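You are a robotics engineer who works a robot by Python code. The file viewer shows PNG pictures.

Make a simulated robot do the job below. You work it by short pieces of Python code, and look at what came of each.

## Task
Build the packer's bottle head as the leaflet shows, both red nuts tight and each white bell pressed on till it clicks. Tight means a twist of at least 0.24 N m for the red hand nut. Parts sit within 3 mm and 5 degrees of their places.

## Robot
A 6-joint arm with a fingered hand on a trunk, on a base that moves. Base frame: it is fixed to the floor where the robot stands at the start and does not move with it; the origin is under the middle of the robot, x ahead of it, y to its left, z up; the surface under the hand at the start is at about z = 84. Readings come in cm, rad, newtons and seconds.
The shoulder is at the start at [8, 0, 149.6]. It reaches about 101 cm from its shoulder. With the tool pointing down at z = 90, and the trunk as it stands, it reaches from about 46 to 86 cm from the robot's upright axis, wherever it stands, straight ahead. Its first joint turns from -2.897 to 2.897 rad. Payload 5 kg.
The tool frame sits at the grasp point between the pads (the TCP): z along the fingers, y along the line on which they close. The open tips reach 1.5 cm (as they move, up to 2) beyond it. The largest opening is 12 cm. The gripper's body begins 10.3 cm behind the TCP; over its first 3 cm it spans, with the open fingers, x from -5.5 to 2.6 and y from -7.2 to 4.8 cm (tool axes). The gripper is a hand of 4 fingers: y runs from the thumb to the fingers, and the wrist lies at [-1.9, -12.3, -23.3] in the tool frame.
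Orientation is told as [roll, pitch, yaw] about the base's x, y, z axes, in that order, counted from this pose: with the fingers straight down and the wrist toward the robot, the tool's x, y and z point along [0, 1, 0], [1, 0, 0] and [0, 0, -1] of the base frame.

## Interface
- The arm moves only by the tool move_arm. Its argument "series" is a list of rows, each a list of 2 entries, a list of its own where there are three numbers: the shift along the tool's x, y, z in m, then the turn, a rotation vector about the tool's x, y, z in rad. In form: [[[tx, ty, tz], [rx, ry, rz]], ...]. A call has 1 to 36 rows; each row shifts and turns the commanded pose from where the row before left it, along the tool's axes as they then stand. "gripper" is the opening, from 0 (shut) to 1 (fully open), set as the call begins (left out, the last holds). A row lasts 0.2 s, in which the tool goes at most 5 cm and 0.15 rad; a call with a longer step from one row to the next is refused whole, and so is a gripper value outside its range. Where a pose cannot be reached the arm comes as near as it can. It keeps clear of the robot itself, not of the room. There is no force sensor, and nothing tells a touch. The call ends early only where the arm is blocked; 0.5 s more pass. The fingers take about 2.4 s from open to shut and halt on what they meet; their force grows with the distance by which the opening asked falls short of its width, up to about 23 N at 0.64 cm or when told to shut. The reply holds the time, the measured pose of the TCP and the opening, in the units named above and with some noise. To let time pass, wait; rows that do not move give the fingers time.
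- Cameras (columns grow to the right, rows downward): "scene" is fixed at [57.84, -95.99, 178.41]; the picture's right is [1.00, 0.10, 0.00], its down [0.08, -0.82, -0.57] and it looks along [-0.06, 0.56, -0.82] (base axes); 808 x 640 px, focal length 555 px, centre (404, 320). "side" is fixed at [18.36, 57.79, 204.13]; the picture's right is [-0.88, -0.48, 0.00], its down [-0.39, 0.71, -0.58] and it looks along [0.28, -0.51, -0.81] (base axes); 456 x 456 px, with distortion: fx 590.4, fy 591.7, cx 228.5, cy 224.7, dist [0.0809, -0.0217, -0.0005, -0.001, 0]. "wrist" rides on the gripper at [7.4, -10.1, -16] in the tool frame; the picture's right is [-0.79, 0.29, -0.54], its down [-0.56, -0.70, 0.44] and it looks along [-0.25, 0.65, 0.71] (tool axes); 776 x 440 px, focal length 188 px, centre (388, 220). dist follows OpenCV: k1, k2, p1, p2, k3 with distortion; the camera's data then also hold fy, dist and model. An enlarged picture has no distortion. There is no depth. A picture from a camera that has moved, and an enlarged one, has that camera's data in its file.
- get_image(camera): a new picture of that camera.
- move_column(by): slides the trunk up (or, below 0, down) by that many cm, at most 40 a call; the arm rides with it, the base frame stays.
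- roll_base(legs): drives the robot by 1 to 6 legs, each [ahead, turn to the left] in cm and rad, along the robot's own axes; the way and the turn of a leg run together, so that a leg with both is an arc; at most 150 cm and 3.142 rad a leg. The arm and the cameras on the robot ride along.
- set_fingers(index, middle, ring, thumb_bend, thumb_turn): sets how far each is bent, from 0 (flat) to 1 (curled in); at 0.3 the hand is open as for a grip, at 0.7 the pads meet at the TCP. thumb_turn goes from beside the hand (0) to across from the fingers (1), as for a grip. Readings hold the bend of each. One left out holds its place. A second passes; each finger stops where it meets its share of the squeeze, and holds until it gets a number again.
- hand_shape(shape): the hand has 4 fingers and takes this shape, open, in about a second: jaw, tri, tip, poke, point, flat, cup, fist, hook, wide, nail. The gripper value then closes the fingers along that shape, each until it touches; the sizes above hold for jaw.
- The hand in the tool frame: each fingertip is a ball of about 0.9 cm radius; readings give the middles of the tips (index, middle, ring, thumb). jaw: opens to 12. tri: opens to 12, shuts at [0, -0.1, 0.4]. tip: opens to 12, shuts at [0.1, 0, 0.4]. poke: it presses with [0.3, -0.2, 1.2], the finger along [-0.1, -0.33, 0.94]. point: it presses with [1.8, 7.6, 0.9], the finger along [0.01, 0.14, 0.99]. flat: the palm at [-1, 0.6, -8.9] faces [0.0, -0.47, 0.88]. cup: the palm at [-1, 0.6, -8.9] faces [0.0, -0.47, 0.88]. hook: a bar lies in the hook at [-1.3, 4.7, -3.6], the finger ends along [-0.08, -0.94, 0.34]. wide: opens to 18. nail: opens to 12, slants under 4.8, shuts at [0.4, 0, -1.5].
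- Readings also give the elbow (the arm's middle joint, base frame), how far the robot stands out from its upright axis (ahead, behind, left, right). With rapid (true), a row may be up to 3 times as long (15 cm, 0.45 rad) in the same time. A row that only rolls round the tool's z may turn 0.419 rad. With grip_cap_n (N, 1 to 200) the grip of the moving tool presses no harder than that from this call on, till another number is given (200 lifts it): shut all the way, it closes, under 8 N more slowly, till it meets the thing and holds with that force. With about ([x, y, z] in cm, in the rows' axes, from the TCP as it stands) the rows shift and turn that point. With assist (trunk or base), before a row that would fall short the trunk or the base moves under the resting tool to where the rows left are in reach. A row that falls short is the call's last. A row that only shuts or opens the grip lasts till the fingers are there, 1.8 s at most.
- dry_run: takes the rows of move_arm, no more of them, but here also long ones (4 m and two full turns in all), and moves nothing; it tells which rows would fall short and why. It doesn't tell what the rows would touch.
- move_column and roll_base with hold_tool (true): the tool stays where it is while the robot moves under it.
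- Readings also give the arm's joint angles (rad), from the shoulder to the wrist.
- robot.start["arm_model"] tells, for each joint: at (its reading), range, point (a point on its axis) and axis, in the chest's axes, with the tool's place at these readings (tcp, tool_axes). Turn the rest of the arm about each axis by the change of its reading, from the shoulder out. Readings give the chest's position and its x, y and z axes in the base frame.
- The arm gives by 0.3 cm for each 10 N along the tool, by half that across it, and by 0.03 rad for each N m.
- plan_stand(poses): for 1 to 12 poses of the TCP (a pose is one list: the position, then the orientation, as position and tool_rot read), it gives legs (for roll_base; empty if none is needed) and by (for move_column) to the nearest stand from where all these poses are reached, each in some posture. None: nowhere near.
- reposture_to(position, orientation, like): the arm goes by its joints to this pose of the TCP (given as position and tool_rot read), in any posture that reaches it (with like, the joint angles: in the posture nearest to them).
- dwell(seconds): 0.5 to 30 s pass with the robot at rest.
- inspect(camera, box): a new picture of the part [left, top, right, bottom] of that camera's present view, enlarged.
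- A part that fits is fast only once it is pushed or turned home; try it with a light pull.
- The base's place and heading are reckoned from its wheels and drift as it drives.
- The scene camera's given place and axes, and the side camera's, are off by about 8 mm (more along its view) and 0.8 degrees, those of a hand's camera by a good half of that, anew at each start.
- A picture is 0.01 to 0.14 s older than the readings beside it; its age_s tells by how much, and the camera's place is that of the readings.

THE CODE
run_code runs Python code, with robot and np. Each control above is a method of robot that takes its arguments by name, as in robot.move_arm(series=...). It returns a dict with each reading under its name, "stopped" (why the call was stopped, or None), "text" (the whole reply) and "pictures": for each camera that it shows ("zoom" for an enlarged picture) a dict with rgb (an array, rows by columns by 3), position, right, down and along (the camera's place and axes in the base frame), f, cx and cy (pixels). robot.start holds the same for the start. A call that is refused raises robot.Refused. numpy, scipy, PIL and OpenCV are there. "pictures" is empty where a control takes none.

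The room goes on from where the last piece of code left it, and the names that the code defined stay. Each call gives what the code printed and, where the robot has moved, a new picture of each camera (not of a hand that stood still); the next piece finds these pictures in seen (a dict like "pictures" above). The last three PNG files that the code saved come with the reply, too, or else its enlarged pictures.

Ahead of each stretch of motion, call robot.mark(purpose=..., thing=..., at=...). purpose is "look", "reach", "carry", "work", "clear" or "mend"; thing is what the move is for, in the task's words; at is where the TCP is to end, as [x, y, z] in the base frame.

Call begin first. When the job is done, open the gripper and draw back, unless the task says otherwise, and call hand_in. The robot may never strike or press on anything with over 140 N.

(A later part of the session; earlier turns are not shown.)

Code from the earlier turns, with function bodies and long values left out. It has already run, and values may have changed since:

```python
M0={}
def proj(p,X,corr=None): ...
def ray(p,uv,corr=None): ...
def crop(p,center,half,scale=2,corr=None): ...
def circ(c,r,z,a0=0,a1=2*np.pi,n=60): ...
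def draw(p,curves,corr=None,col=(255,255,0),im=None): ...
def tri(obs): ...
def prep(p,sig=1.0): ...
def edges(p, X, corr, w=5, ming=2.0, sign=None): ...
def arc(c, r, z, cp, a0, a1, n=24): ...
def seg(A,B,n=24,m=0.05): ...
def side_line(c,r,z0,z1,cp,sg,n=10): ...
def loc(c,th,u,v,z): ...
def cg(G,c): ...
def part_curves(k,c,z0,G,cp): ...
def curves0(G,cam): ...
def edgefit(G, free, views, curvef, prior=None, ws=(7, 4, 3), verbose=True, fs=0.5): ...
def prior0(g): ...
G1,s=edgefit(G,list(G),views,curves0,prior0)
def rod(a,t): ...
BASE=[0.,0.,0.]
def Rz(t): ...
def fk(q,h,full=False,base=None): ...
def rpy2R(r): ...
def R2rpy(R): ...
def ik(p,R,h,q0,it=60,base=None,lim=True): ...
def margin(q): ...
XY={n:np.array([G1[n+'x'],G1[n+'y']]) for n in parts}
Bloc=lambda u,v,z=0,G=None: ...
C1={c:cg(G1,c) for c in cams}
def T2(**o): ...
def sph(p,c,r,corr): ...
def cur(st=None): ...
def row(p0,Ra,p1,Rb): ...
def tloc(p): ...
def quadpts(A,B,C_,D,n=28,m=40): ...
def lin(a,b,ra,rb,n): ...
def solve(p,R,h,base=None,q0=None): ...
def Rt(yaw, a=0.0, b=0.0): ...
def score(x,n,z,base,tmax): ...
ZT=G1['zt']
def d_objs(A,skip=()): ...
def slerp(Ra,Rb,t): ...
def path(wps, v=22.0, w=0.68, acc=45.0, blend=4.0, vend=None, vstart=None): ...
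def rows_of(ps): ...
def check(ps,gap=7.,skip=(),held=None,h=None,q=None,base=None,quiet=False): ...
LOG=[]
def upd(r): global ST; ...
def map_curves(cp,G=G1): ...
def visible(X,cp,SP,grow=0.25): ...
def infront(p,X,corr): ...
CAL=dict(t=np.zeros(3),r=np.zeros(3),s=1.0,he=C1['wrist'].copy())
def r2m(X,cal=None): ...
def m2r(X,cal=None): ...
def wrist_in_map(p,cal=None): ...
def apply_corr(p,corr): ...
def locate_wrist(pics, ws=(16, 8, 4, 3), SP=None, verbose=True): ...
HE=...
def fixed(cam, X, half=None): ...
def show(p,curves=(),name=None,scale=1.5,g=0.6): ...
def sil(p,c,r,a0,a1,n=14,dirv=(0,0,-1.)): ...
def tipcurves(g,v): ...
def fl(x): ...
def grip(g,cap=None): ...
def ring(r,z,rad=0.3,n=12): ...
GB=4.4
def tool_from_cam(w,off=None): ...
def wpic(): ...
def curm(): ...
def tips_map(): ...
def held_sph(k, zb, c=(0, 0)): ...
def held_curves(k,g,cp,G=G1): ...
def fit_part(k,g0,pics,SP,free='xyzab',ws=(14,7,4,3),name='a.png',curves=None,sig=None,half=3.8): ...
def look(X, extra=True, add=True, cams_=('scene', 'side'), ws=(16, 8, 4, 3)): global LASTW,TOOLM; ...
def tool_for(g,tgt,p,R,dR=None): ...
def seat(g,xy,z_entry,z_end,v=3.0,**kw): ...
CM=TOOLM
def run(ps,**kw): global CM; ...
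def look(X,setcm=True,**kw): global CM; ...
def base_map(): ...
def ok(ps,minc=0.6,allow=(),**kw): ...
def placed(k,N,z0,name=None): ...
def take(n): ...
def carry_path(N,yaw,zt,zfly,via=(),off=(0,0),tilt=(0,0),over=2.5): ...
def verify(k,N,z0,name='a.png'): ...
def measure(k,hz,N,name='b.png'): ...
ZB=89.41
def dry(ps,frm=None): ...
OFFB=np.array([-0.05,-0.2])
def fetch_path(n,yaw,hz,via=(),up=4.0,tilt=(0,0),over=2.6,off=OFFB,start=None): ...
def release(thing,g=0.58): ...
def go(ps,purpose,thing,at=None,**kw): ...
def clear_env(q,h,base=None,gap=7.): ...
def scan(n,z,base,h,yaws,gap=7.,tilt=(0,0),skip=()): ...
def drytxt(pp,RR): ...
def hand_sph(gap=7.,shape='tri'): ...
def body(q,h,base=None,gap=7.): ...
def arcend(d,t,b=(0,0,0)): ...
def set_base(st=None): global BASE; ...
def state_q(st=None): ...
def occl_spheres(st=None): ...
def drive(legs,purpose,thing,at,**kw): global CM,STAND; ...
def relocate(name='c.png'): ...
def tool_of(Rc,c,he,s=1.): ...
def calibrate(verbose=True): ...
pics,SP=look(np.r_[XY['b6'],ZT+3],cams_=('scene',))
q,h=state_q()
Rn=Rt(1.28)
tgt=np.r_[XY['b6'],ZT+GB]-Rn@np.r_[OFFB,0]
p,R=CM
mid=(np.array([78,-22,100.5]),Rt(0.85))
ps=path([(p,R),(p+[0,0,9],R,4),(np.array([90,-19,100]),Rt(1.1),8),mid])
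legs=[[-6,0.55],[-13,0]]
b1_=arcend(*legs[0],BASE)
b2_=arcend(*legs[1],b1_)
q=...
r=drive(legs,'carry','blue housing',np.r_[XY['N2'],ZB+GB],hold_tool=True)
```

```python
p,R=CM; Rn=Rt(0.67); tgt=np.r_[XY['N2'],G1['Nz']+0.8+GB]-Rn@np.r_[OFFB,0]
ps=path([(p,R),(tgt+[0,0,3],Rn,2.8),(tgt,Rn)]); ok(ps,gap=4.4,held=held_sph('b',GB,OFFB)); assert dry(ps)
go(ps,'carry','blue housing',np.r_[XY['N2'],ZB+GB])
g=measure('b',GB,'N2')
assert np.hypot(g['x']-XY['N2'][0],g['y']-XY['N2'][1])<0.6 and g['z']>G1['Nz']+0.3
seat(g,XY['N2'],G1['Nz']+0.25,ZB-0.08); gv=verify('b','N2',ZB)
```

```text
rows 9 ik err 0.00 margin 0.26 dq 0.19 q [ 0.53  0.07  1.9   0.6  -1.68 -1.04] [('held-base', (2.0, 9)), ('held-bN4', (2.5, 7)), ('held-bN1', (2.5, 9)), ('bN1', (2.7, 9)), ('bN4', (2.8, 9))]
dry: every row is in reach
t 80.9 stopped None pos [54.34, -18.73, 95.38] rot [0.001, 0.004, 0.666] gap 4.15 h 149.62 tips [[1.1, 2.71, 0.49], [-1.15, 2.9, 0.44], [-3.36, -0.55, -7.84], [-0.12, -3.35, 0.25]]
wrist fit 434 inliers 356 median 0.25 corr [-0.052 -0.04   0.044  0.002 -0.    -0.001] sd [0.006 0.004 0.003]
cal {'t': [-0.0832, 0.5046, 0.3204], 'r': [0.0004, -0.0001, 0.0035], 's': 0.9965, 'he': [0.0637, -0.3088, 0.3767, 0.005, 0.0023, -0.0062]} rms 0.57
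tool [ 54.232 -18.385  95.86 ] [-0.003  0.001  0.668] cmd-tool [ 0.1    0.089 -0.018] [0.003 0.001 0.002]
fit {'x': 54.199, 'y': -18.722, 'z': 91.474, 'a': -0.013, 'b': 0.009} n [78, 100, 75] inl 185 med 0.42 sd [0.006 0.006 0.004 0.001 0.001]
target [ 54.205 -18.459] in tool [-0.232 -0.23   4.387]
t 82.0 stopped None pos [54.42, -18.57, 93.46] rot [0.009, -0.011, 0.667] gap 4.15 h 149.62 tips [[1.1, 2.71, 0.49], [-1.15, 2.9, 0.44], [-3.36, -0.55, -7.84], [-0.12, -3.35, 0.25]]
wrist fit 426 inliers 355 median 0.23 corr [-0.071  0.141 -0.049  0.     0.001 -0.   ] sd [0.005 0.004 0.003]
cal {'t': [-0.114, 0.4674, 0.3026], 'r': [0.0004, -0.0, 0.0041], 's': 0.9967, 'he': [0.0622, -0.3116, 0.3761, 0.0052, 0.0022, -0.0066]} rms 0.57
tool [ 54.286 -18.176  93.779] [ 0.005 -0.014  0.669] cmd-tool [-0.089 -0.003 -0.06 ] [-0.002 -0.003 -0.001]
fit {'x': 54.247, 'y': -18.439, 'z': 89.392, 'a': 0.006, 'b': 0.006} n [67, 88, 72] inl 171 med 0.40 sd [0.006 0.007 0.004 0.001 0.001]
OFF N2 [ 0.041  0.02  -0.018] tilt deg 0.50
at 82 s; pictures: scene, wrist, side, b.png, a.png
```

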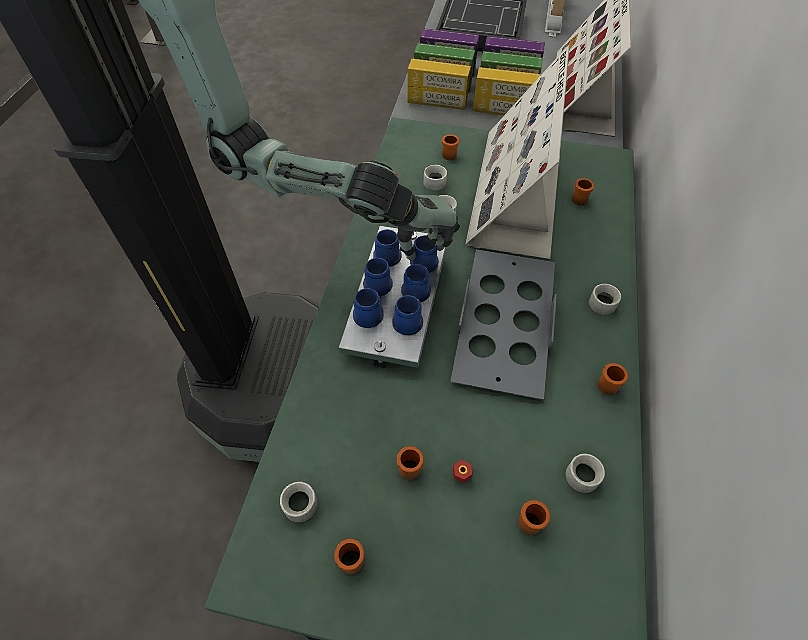

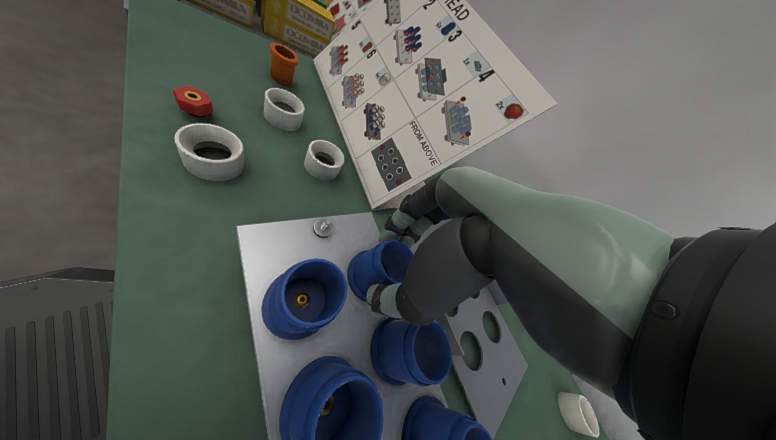

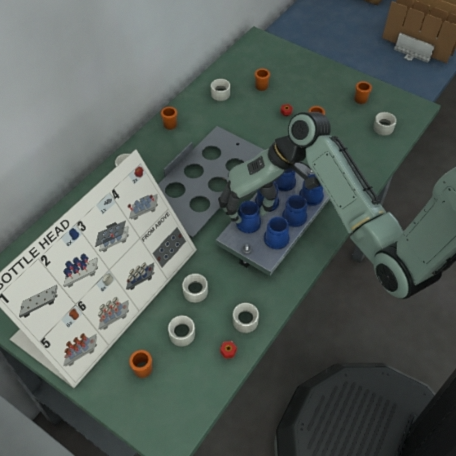

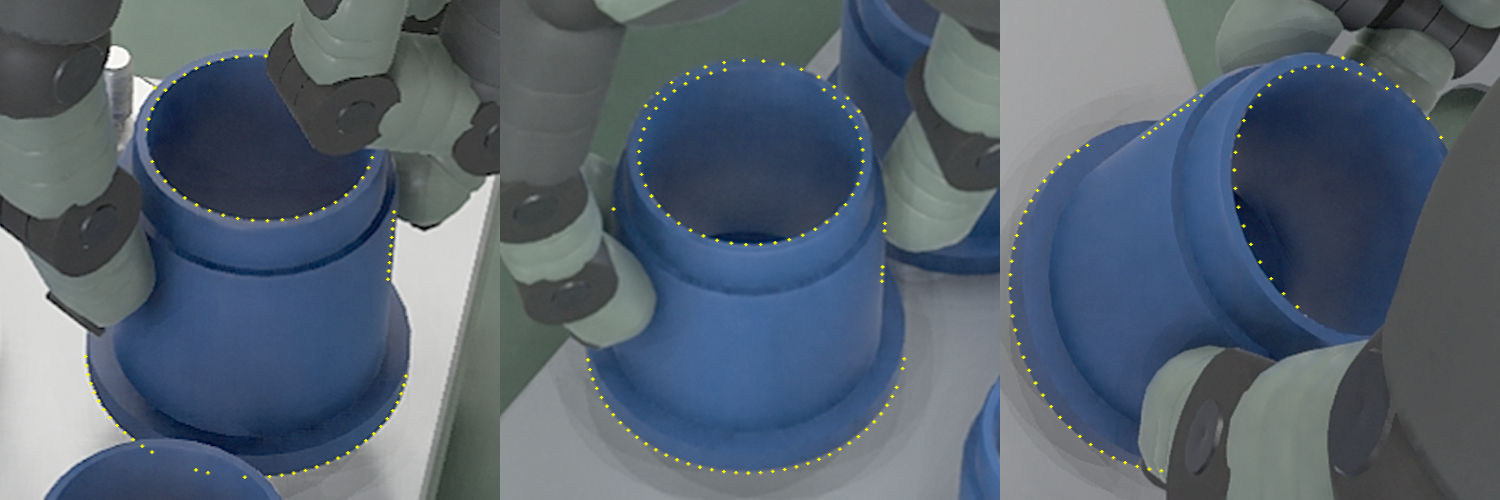

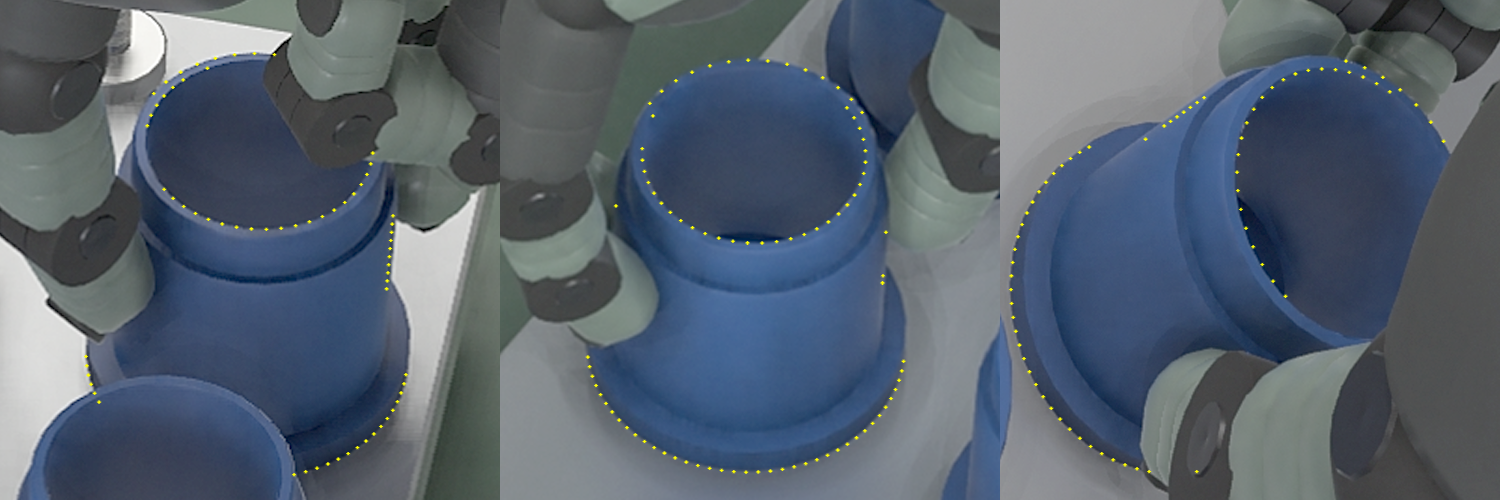

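```python
placed('b','N2',ZB)
p,R=CM; Rp_=Rt(G1['Pth']); PC=np.array([G1['Px'],G1['Py']])
tgt=np.r_[PC,91.8]+Rp_@[0.7,0,0]
ps=path([(p,R),(p+[0,0,5.2],R,2.5),(np.r_[tgt[:2]+[-3,1],97],Rp_,4),(tgt,Rp_)]); ok(ps,gap=7.0); assert dry(ps)
release('blue housing'); go(ps,'reach','clamp plate',np.r_[tgt[:2],85.8])
r=upd(robot.hand_shape(shape='wide')); print(r['text'])
pics,SP=look(np.r_[PC,88]); tp=tips_map()
show(fixed('scene',np.r_[PC,96],half=90),name='a.png',scale=1.5); show(fixed('side',np.r_[PC,96],half=60),name='b.png',scale=2.5); show(LASTW,name='c.png',scale=1)
```

```text
rows 10 ik err 0.00 margin 0.29 dq 0.14 q [ 0.41  0.37  1.37  0.2  -1.12 -0.33] [('bN2', (0.7, 0)), ('bN1', (1.8, 0)), ('bN4', (1.9, 4)), ('bN3', (2.7, 0)), ('base', (2.7, 0))]
dry: every row is in reach
t 84.2 stopped None pos [54.27, -18.34, 93.48] rot [0.009, -0.011, 0.667] gap 6.94 h 149.62 tips [[1.07, 4.28, 0.45], [-1.19, 4.4, 0.49], [-3.35, -0.86, -6.52], [-0.03, -4.54, 0.32]]
t 86.6 stopped None pos [72.45, -28.11, 91.49] rot [0.005, 0.007, -0.114] gap 6.94 h 149.62 tips [[1.02, 4.38, 0.47], [-1.19, 4.4, 0.49], [-3.35, -0.86, -6.52], [-0.03, -4.54, 0.32]]
t 87.5 stopped None pos [72.42, -28.1, 91.46] rot [0.003, 0.005, -0.114] gap 17.17 h 149.62 tips [[0.72, 9.75, -1.77], [-1.43, 9.46, -1.38], [-3.64, 9.03, -1.65], [-0.16, -9.94, -1.74]]
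t: 87.5
position: [72.42, -28.1, 91.46]
tool_rot: [0.003, 0.005, -0.114]
finger_gap: 17.17
shape: wide
bend: [0.15, 0.19, 0.18, 0.0, 1.0]
fingertips: [[0.72, 9.75, -1.77], [-1.43, 9.46, -1.38], [-3.64, 9.03, -1.65], [-0.16, -9.94, -1.74]]
joint angles: [0.403, 0.375, 0.0, 1.354, 0.199, -1.119, -0.328]
elbow: [28.91, -15.07, 113.34]
trunk travel left (down, up): [-77.5, 6.5]
robot x, y, heading: [3.68, -7.71, -0.007]
stands out: [80.0, 29.6, 33.8, 33.8]
chest position: [3.77, -7.55, 149.62]
chest axes: [[1.0, -0.0078, -0.0001], [0.0078, 1.0, 0.0001], [0.0001, -0.0001, 1.0]]
wrist fit 178 inliers 171 median 0.15 corr [ 0.116 -0.033 -0.041  0.001  0.002  0.001] sd [0.021 0.014 0.008]
cal {'t': [-0.1142, 0.4516, 0.3158], 'r': [0.0006, 0.0, 0.0041], 's': 0.9967, 'he': [0.0676, -0.3158, 0.3796, 0.0052, 0.0025, -0.0064]} rms 0.57
tool [ 72.199 -27.624  91.789] [ 0.003  0.004 -0.111] cmd-tool [-0.022 -0.152  0.011] [-0.003 -0.004 -0.001]
at 88 s; pictures: scene, wrist, side, a.png, b.png, c.png
```

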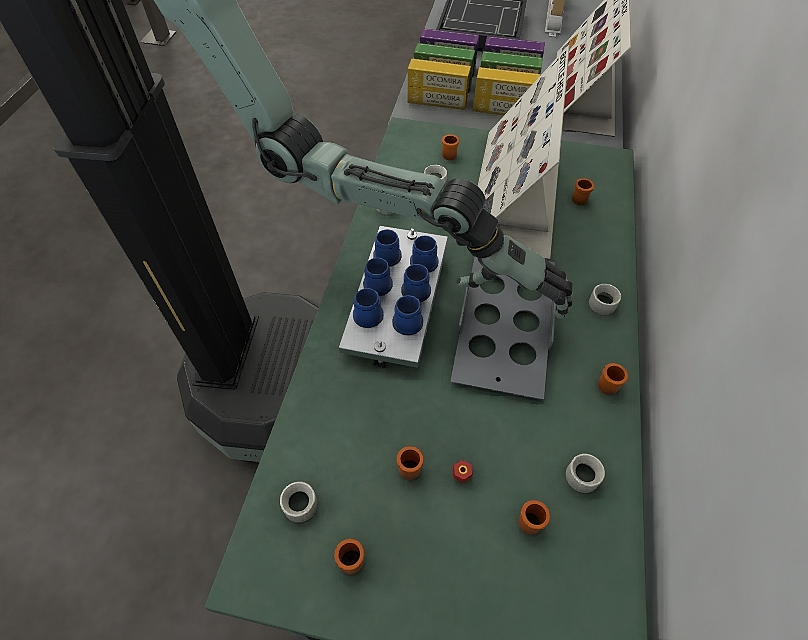

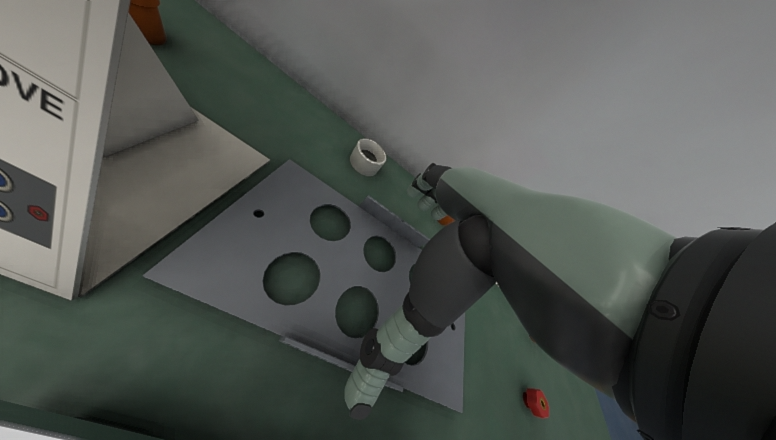

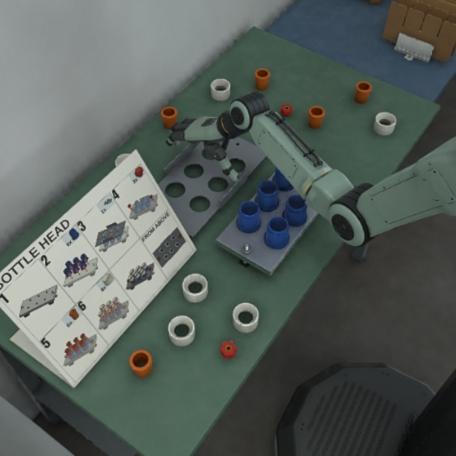

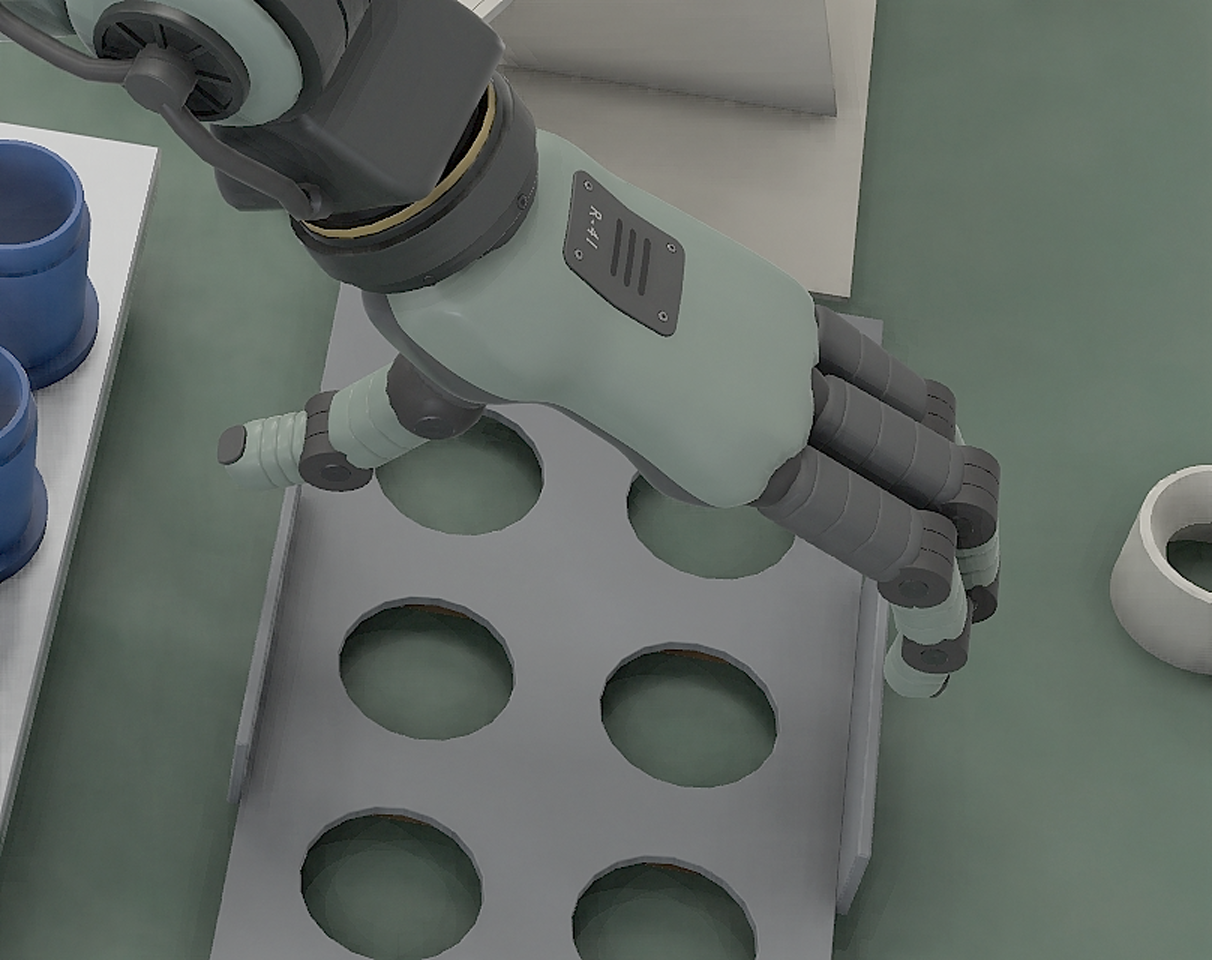

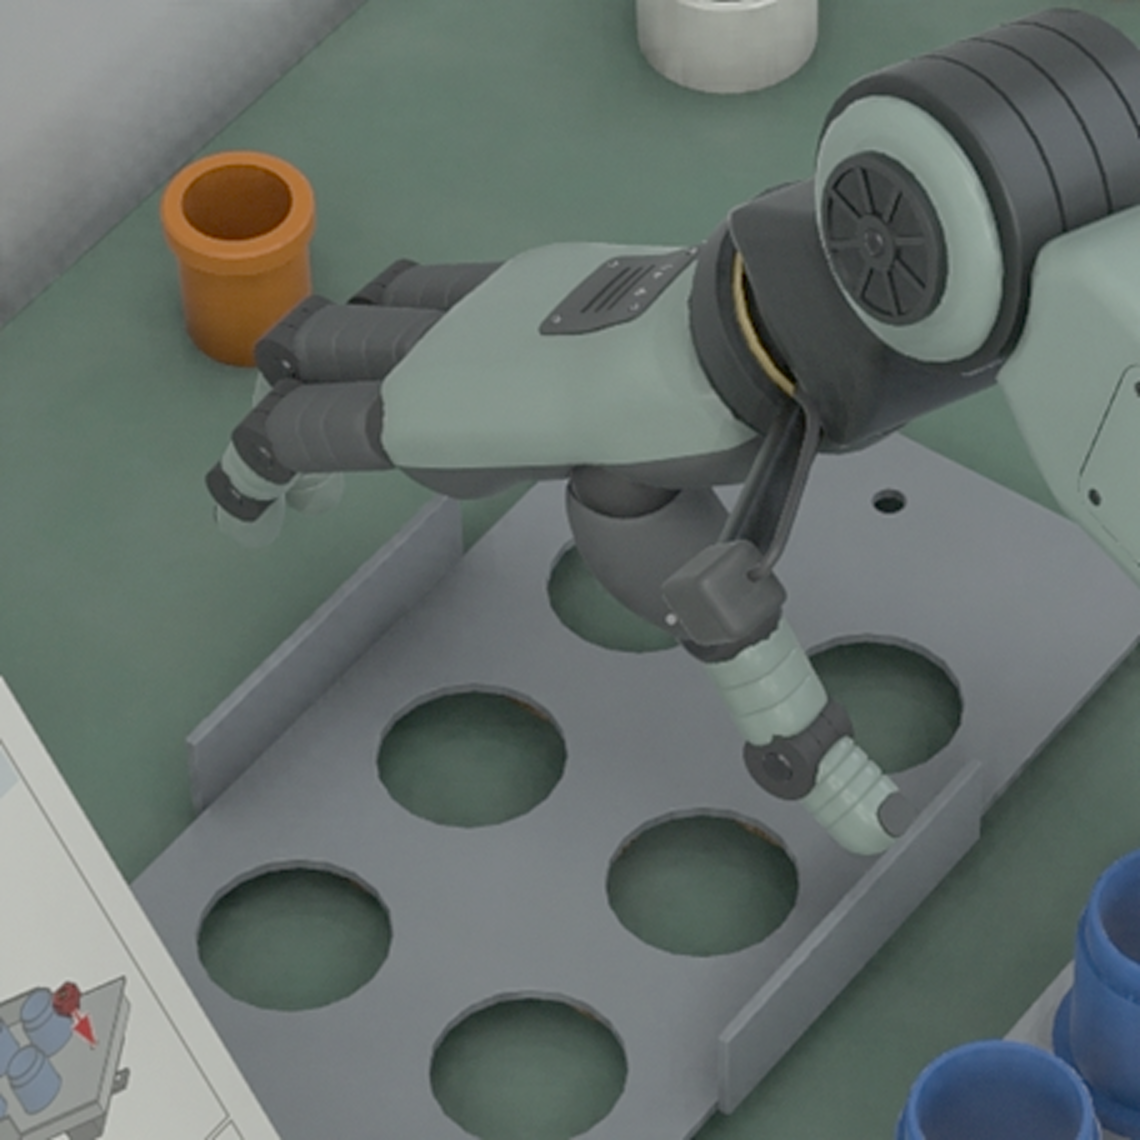

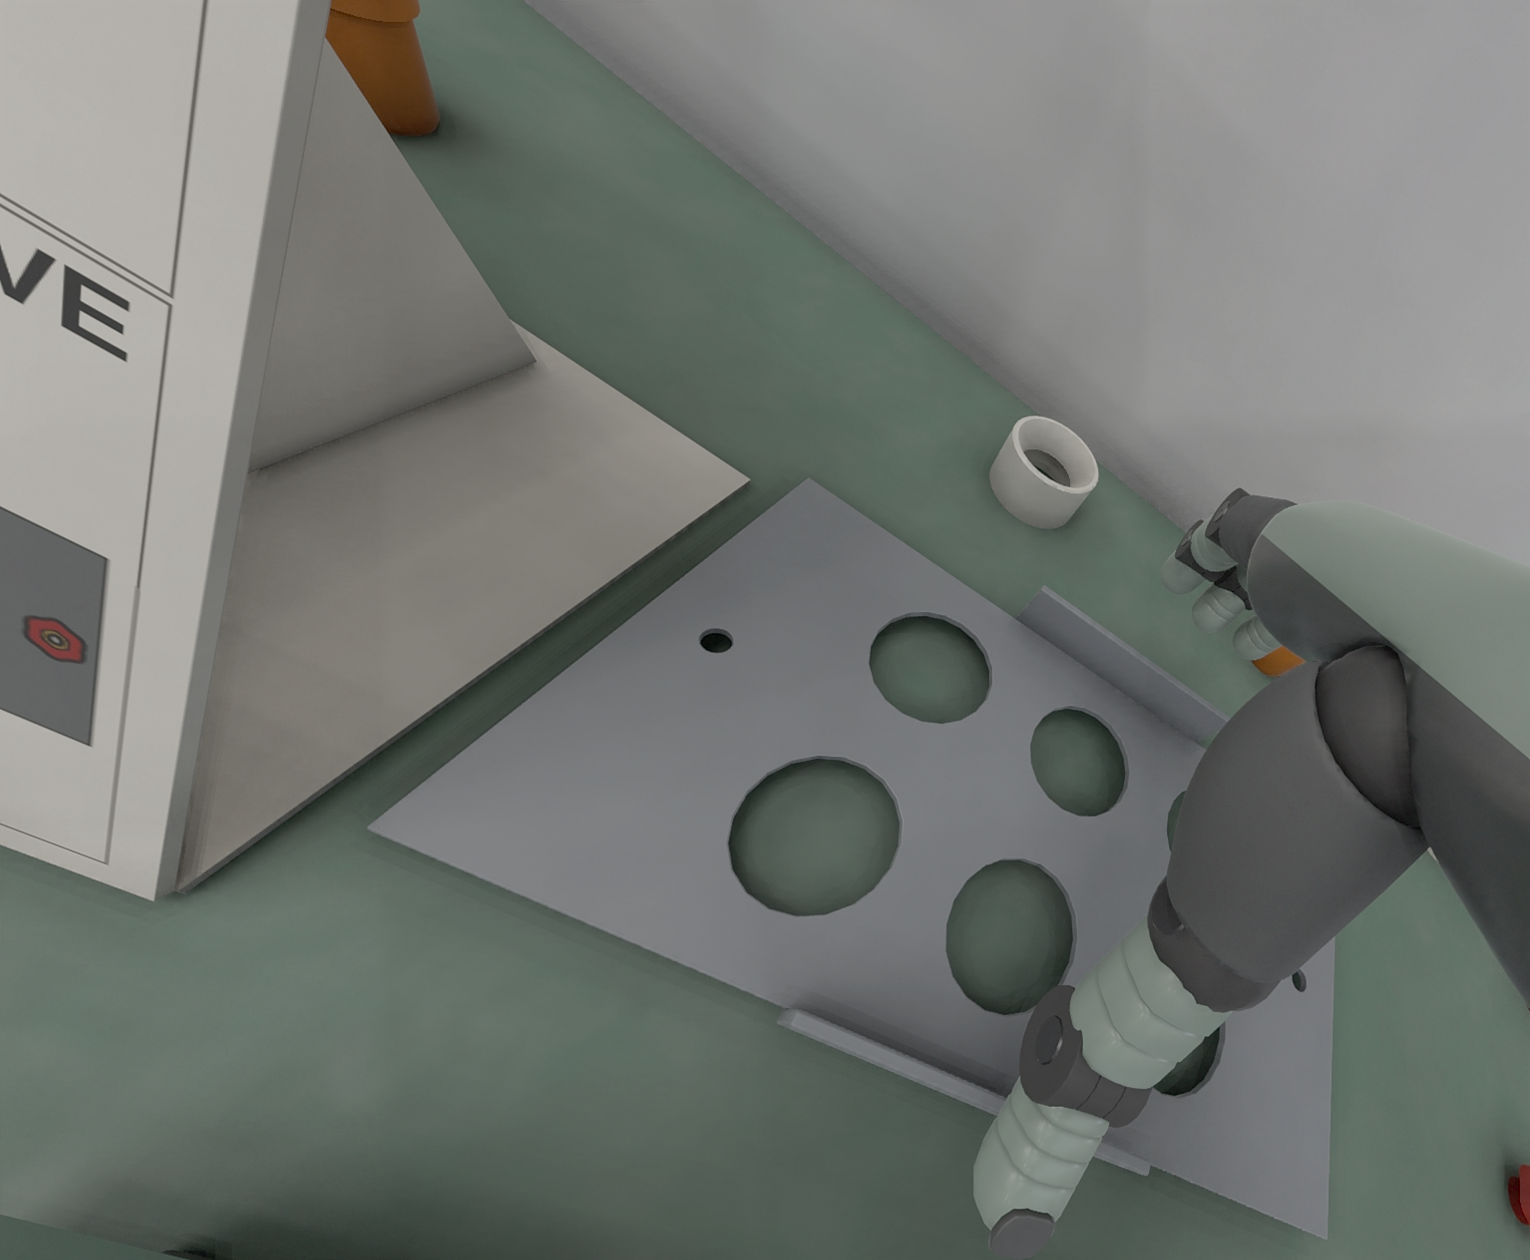

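```python
def in_tool(P,uv,x,p,R):
    c,d=ray(P,uv); c=R.T@(c-p); d=R.T@d; return c+d*(x-c[0])/d[0]
# now (wide)
p,R=TOOLM; P=fixed('side',np.r_[PC,96],half=60)
for nm,uv,x in [('iPIP',(256,450),1.75),('iDIP',(233,497),1.7),('tIP',(778,766),0.95)]: print('wide',nm,in_tool(P,np.array(uv)/2.5,x,p,R))
P=fixed('scene',np.r_[PC,96],half=90)
for nm,uv,x in [('rPIP',(912,588),-4.6),('rDIP',(933,656),-4.55),('tIP',(337,472),-1.1),('tMCP',(433,425),-1.3),('mPIP',(968,522),-2.4)]: print('wide',nm,in_tool(P,np.array(uv)/1.5,x,p,R))
# start (jaw open)
p,R=tool_of(*HE[0]['map'],CAL['he']); p0,Rs=cur(robot.start)
P=apply_corr(crop(M0['side'],np.array([41.85,-57.89,115.48])+[-2,0,6],(380,260),2,C1['side']),C1['side'])
for nm,uv,x in [('iPIP',(341,544),1.85),('iDIP',(275,648),1.8),('mPIP',(279,410),-0.4),('mDIP',(240,555),-0.45),('tMCP',(885,621),1.25),('tIP',(906,795),1.05),('iMCP',(470,320),1.3),('tCMC',(875,335),0.3)]: print('open',nm,in_tool(P,uv,x,p,R))
# hover (gap 7.2)
p,R=tool_of(*HE[1]['map'],CAL['he']); P=dict(apply_corr(M0['side'],C1['side'])); P['f']=590.4*6*2.5; P['cx']=0;P['cy']=0
t_=np.array(LOG[1]['fingertips'])@rpy2R(LOG[1]['tool_rot']).T+LOG[1]['position']; o=np.array([301,716])-proj(P,t_[0])[0]; P['cx'],P['cy']=o; print(proj(P,t_[3]))
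for nm,uv,x in [('iPIP',(265,528),2.05),('iDIP',(255,657),2.05),('mPIP',(257,403),-0.2),('tMCP',(882,688),1.25),('tIP',(846,847),1.05),('rDIP',(686,484),-2.4)]: print('7.2',nm,in_tool(P,uv,x,p,R))
```

```text
wide iPIP [ 1.75   8.427 -5.813]
wide iDIP [ 1.7    9.492 -3.383]
wide tIP [ 0.95  -7.816 -3.169]
wide rPIP [-4.6    7.948 -6.644]
wide rDIP [-4.55   9.174 -3.832]
wide tIP [-1.1   -7.663 -3.037]
wide tMCP [-1.3   -5.278 -6.03 ]
wide mPIP [-2.4    9.211 -7.108]
open iPIP [ 1.85   5.189 -4.024]
open iDIP [ 1.8    6.057 -1.265]
open mPIP [-0.4    7.496 -4.793]
open mDIP [-0.45   7.711 -1.347]
open tMCP [ 1.25  -5.03  -5.629]
open tIP [ 1.05  -6.282 -1.99 ]
open iMCP [ 1.3    3.818 -9.101]
open tCMC [  0.3    -3.278 -10.59 ]
[[801.144 897.501]]
7.2 iPIP [ 2.05   5.381 -4.057]
7.2 iDIP [ 2.05   5.084 -1.176]
7.2 mPIP [-0.2    6.827 -4.38 ]
7.2 tMCP [ 1.25  -5.333 -5.822]
7.2 tIP [ 1.05  -5.446 -1.982]
7.2 rDIP [-2.4   -0.136 -4.616]
at 88 s; pictures: 429_zoom.png, 430_zoom.png
```

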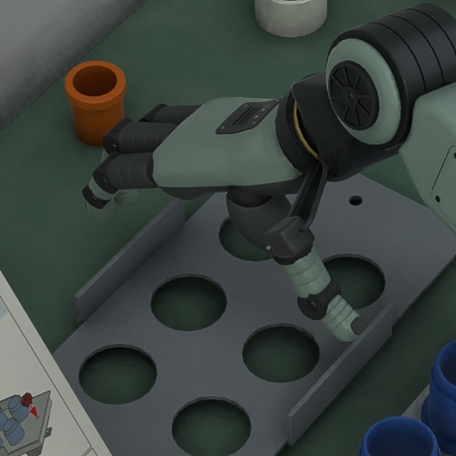

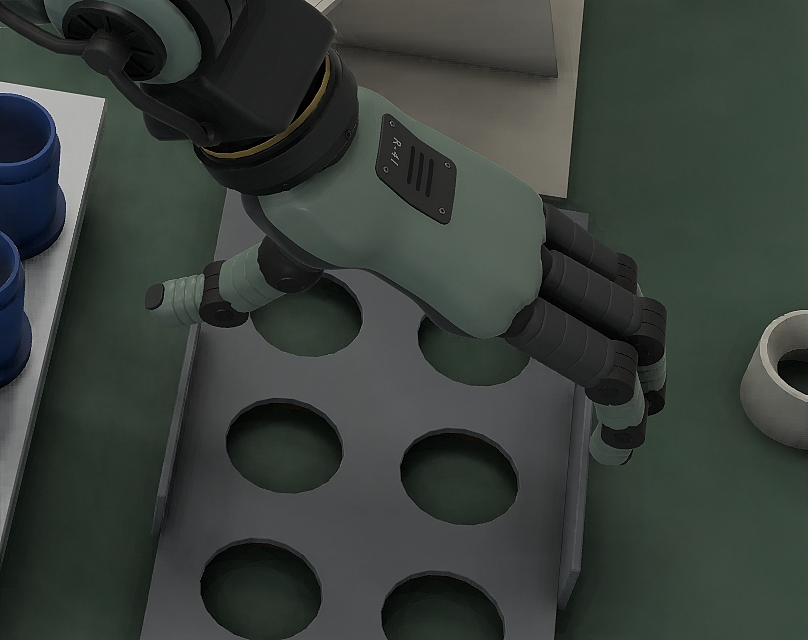

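```python
PHI=np.radians(32); VOFF=1.0; HF=0.35
def tab_pose(c,th,ztop,phi=PHI,voff=VOFF,hf=HF):
    Rr=Rt(th,phi,0); mid=loc(c,th,8.94,voff,ztop+hf+2.15*np.tan(phi)/2); return mid-Rr@np.array([0,-0.1,0.45]),Rr
ZPF=ZB+0.5+0.4
set_base(); print(BASE)
for d in (11,13,15):
  for h in (149.9,153):
    Bs=arcend(d,0,BASE); out=[]
    for c,z in ((PC,G1['Pz']),(PC,98),((G1['Bx'],G1['By']),98),((G1['Bx'],G1['By']),ZPF)):
        for phi in (PHI,PHI+0.2):
            pp,RR=tab_pose(c,G1['Pth'],z,phi); q,e=solve(pp,RR,h,Bs); out.append('e%.1f m%.2f L%.0f'%(e,margin(q),clear_env(q,h,Bs)[0]))
    print(d,h,out)
```

```text
[np.float64(3.736111436880026), np.float64(-7.383388903874143), np.float64(-0.0037096847742295594)]
11 149.9 ['e0.0 m0.49 L10', 'e4.0 m0.02 L9', 'e0.0 m0.32 L12', 'e0.0 m0.38 L14', 'e1.7 m0.00 L16', 'e6.9 m0.00 L16', 'e0.0 m0.17 L16', 'e0.0 m0.05 L14']
11 153 ['e1.7 m0.27 L9', 'e5.4 m0.00 L8', 'e0.0 m0.41 L12', 'e0.1 m0.10 L14', 'e0.0 m0.04 L16', 'e3.2 m0.00 L17', 'e0.0 m0.26 L16', 'e0.0 m0.13 L14']
13 149.9 ['e0.0 m0.64 L10', 'e2.6 m0.10 L10', 'e0.0 m0.27 L12', 'e0.0 m0.27 L14', 'e2.4 m0.00 L17', 'e7.8 m0.00 L16', 'e0.0 m0.16 L16', 'e0.0 m0.03 L14']
13 153 ['e0.0 m0.50 L10', 'e4.0 m0.07 L9', 'e0.0 m0.35 L12', 'e0.0 m0.37 L14', 'e0.0 m0.03 L16', 'e4.0 m0.00 L17', 'e0.0 m0.25 L16', 'e0.0 m0.12 L14']
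15 149.9 ['e0.0 m0.58 L10', 'e4.1 m0.22 L12', 'e0.0 m0.23 L12', 'e0.0 m0.19 L14', 'e2.9 m0.00 L17', 'e8.5 m0.00 L16', 'e0.0 m0.15 L16', 'e0.0 m0.02 L14']
15 153 ['e0.0 m0.69 L10', 'e2.7 m0.15 L11', 'e0.0 m0.31 L12', 'e0.0 m0.28 L14', 'e0.0 m0.02 L16', 'e4.6 m0.00 L16', 'e0.0 m0.24 L16', 'e0.0 m0.11 L14']
at 88 s; pictures: none, as the robot has not moved
```

```python
for d in (3,0,-3):
  for h in (149.9,153,156):
    Bs=arcend(d,0,BASE); out=[]
    for c,z in (((G1['Bx'],G1['By']),97),((G1['Bx'],G1['By']),ZPF)):
        for phi in (PHI-0.15,PHI,PHI+0.2):
            pp,RR=tab_pose(c,G1['Pth'],z,phi); q,e=solve(pp,RR,h,Bs); out.append('e%.1f m%.2f'%(e,margin(q)))
    print(d,h,out)
pg,Rgp=tab_pose(PC,G1['Pth'],G1['Pz'])
robot.mark(purpose='reach',thing='clamp plate',at=fl(m2r(pg)))
upd(robot.hand_shape(shape='tri'))
r=drive([[14,0]],'reach','clamp plate',pg)
relocate()
p,R=CM; ps=path([(p,R),(pg+[0,0,5.0],Rgp,1.5),(pg+[0,0,3.2],Rgp)]); ok(ps,gap=2.2,minc=-1); dry(ps)
```

```text
3 149.9 ['e0.0 m0.17', 'e0.0 m0.06', 'e1.5 m0.00', 'e0.0 m0.35', 'e0.0 m0.24', 'e0.0 m0.14']
3 153 ['e0.0 m0.25', 'e0.0 m0.15', 'e0.0 m0.04', 'e0.0 m0.44', 'e0.0 m0.33', 'e0.0 m0.23']
3 156 ['e0.0 m0.33', 'e0.0 m0.23', 'e0.0 m0.13', 'e0.0 m0.52', 'e0.0 m0.42', 'e0.0 m0.32']
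0 149.9 ['e0.0 m0.20', 'e0.0 m0.10', 'e0.0 m0.01', 'e0.0 m0.38', 'e0.0 m0.28', 'e0.0 m0.19']
0 153 ['e0.0 m0.28', 'e0.0 m0.18', 'e0.0 m0.09', 'e0.0 m0.47', 'e0.0 m0.37', 'e0.0 m0.29']
0 156 ['e0.0 m0.36', 'e0.0 m0.26', 'e0.0 m0.18', 'e0.0 m0.55', 'e0.0 m0.46', 'e0.0 m0.38']
-3 149.9 ['e0.0 m0.24', 'e0.0 m0.15', 'e0.0 m0.07', 'e0.0 m0.42', 'e0.0 m0.33', 'e0.0 m0.26']
-3 153 ['e0.0 m0.32', 'e0.0 m0.23', 'e0.0 m0.15', 'e0.0 m0.50', 'e0.0 m0.41', 'e0.0 m0.36']
-3 156 ['e0.0 m0.40', 'e0.0 m0.31', 'e0.0 m0.24', 'e0.0 m0.59', 'e0.0 m0.51', 'e0.0 m0.47']
t 88.5 stopped None pos [72.41, -28.1, 91.46] rot [0.003, 0.005, -0.114] gap 11.86 h 149.62 tips [[1.16, 6.96, 0.36], [-1.26, 7.14, 0.4], [-3.36, -0.79, -6.19], [0.22, -7.04, 0.2]]
t 90.5 stopped None pos [86.14, -28.4, 91.43] rot [0.004, 0.005, -0.118] gap 11.66 h 149.6 tips [[1.16, 6.96, 0.36], [-1.25, 6.96, 0.56], [-3.29, -0.88, -6.54], [-0.03, -6.93, 0.24]]
[17.6, -7.4, -0.007] [17.58, -7.63, 149.6] [0.9999, -0.011, 0.0008]
wrist fit 142 inliers 128 median 0.13 corr [-0.036  0.155 -0.095  0.001  0.001 -0.002] sd [0.01  0.012 0.008]
cal {'t': [-0.2973, 0.4663, 0.3107], 'r': [0.0007, 0.0001, 0.0032], 's': 0.9966, 'he': [0.0706, -0.3153, 0.3792, 0.0052, 0.0026, -0.0064]} rms 0.55
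tool [ 85.702 -27.907  91.814] [ 0.002  0.003 -0.115] cmd-tool [0.17  0.021 0.092] [-0.002 -0.001  0.001]
BASE [17.34  -7.373 -0.008]
rows 7 ik err 0.00 margin 0.48 dq 0.11 q [ 0.37  0.67  0.91  0.02 -1.5  -0.27] [('tab1', (0.6, 7)), ('plate', (2.6, 7)), ('table', (3.7, 7)), ('w3', (4.4, 0)), ('leaf', (7.4, 0))]
dry: every row is in reach
at 90 s; pictures: scene, wrist, side, c.png
```

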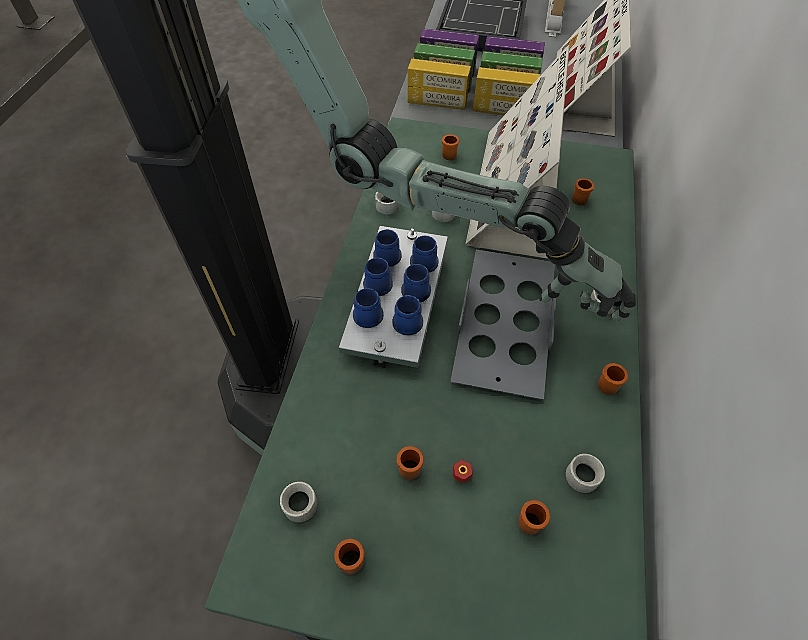

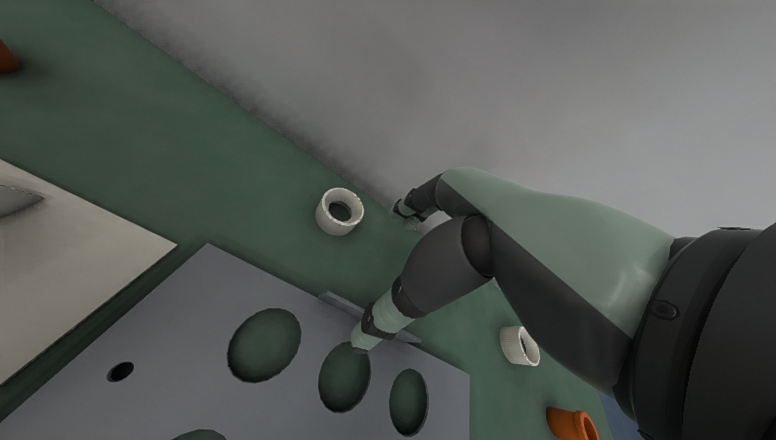

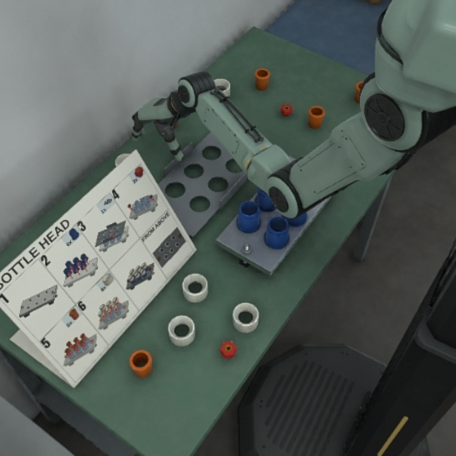

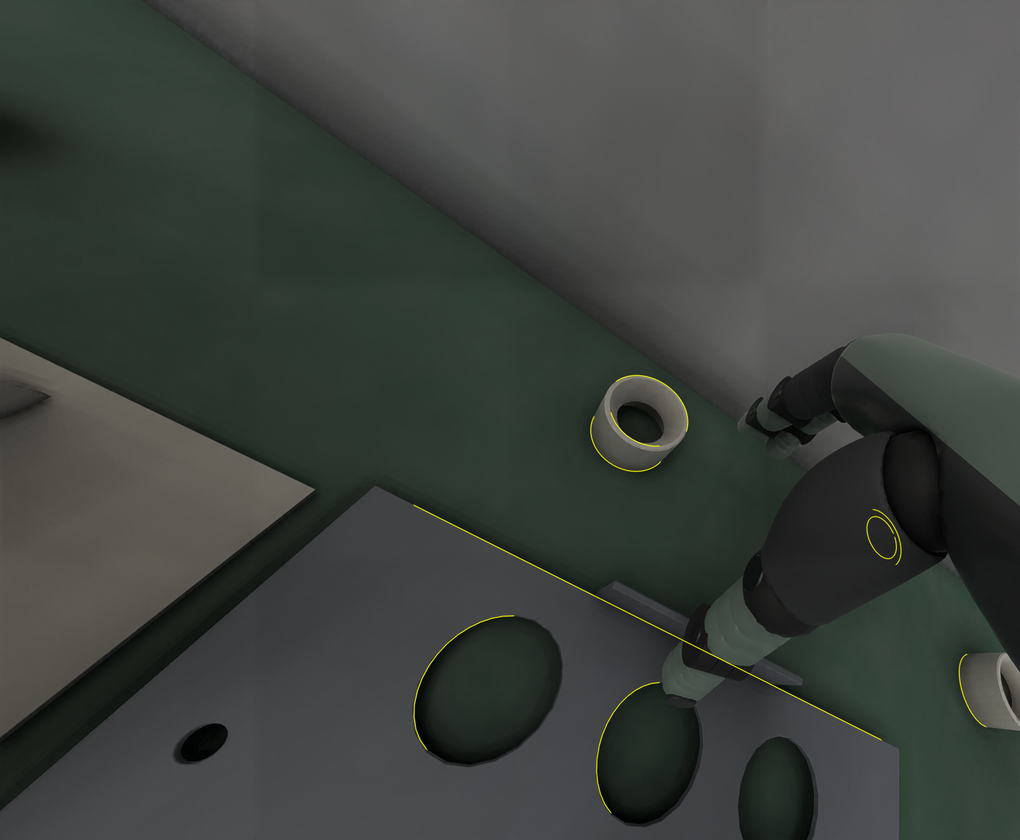

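```python
ps=path([(p,R),(pg+[0,0,5.0],Rgp,1.5),(pg+[0,0,3.2],Rgp)],v=12,w=0.36); ok(ps,gap=2.2,minc=0.3)
go(ps,'reach','clamp plate',pg,gripper=0.19)
pics,SP=look(np.r_[CM[0]]); tp=tips_map()
def plate_tabs(c,th,zt):
    out=[]
    for sg in (-1,1):
        for u in (8.74,9.14): out.append(np.array([loc(c,th,sg*u,v,z) for v,z in ((-6,zt),(-6,zt+2.8),(6,zt+2.8),(6,zt))]))
    return out
for P,n in zip(pics,'abc'): show(P,[sph(P,c,0.88,None) for c in tp[[0,1,3]]]+plate_tabs(PC,G1['Pth'],G1['Pz'])[2:],n+'.png',{'a':1.5,'b':2.2,'c':1.5}[n])
def ploc(X,c=PC,th=None): 
    th=G1['Pth'] if th is None else th; d=np.atleast_2d(X)-np.r_[c,0]; return d@Rz(th)
print(ploc(tp)-[0,0,G1['Pz']])
```

```text
rows 10 ik err 0.00 margin 0.48 dq 0.09 q [ 0.37  0.67  0.91  0.02 -1.5  -0.27] [('tab1', (0.6, 10)), ('plate', (2.6, 10)), ('table', (3.7, 10)), ('w3', (4.4, 0)), ('leaf', (7.4, 0))]
t 92.9 stopped None pos [81.96, -29.03, 90.19] rot [0.0, 0.564, -0.113] gap 2.55 h 149.65 tips [[1.11, 1.99, 0.41], [-1.09, 2.08, 0.53], [-3.31, -0.77, -6.49], [-0.01, -2.31, 0.31]]
wrist fit 204 inliers 202 median 0.14 corr [ 0.086  0.047 -0.041 -0.     0.003  0.001] sd [0.01  0.011 0.006]
cal {'t': [-0.3016, 0.4438, 0.3219], 'r': [0.0011, 0.0002, 0.0031], 's': 0.9967, 'he': [0.0755, -0.3078, 0.3785, 0.0049, 0.003, -0.0058]} rms 0.55
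tool [ 81.464 -28.591  90.584] [-0.001  0.562 -0.112] cmd-tool [-0.048  0.084  0.001] [ 0.001 -0.004  0.   ]
[[10.813  2.07   3.161]
 [10.823 -0.13   3.017]
 [12.14  -2.332 10.483]
 [ 7.224  0.96   5.535]]
at 93 s; pictures: scene, wrist, side, a.png, b.png, c.png
```

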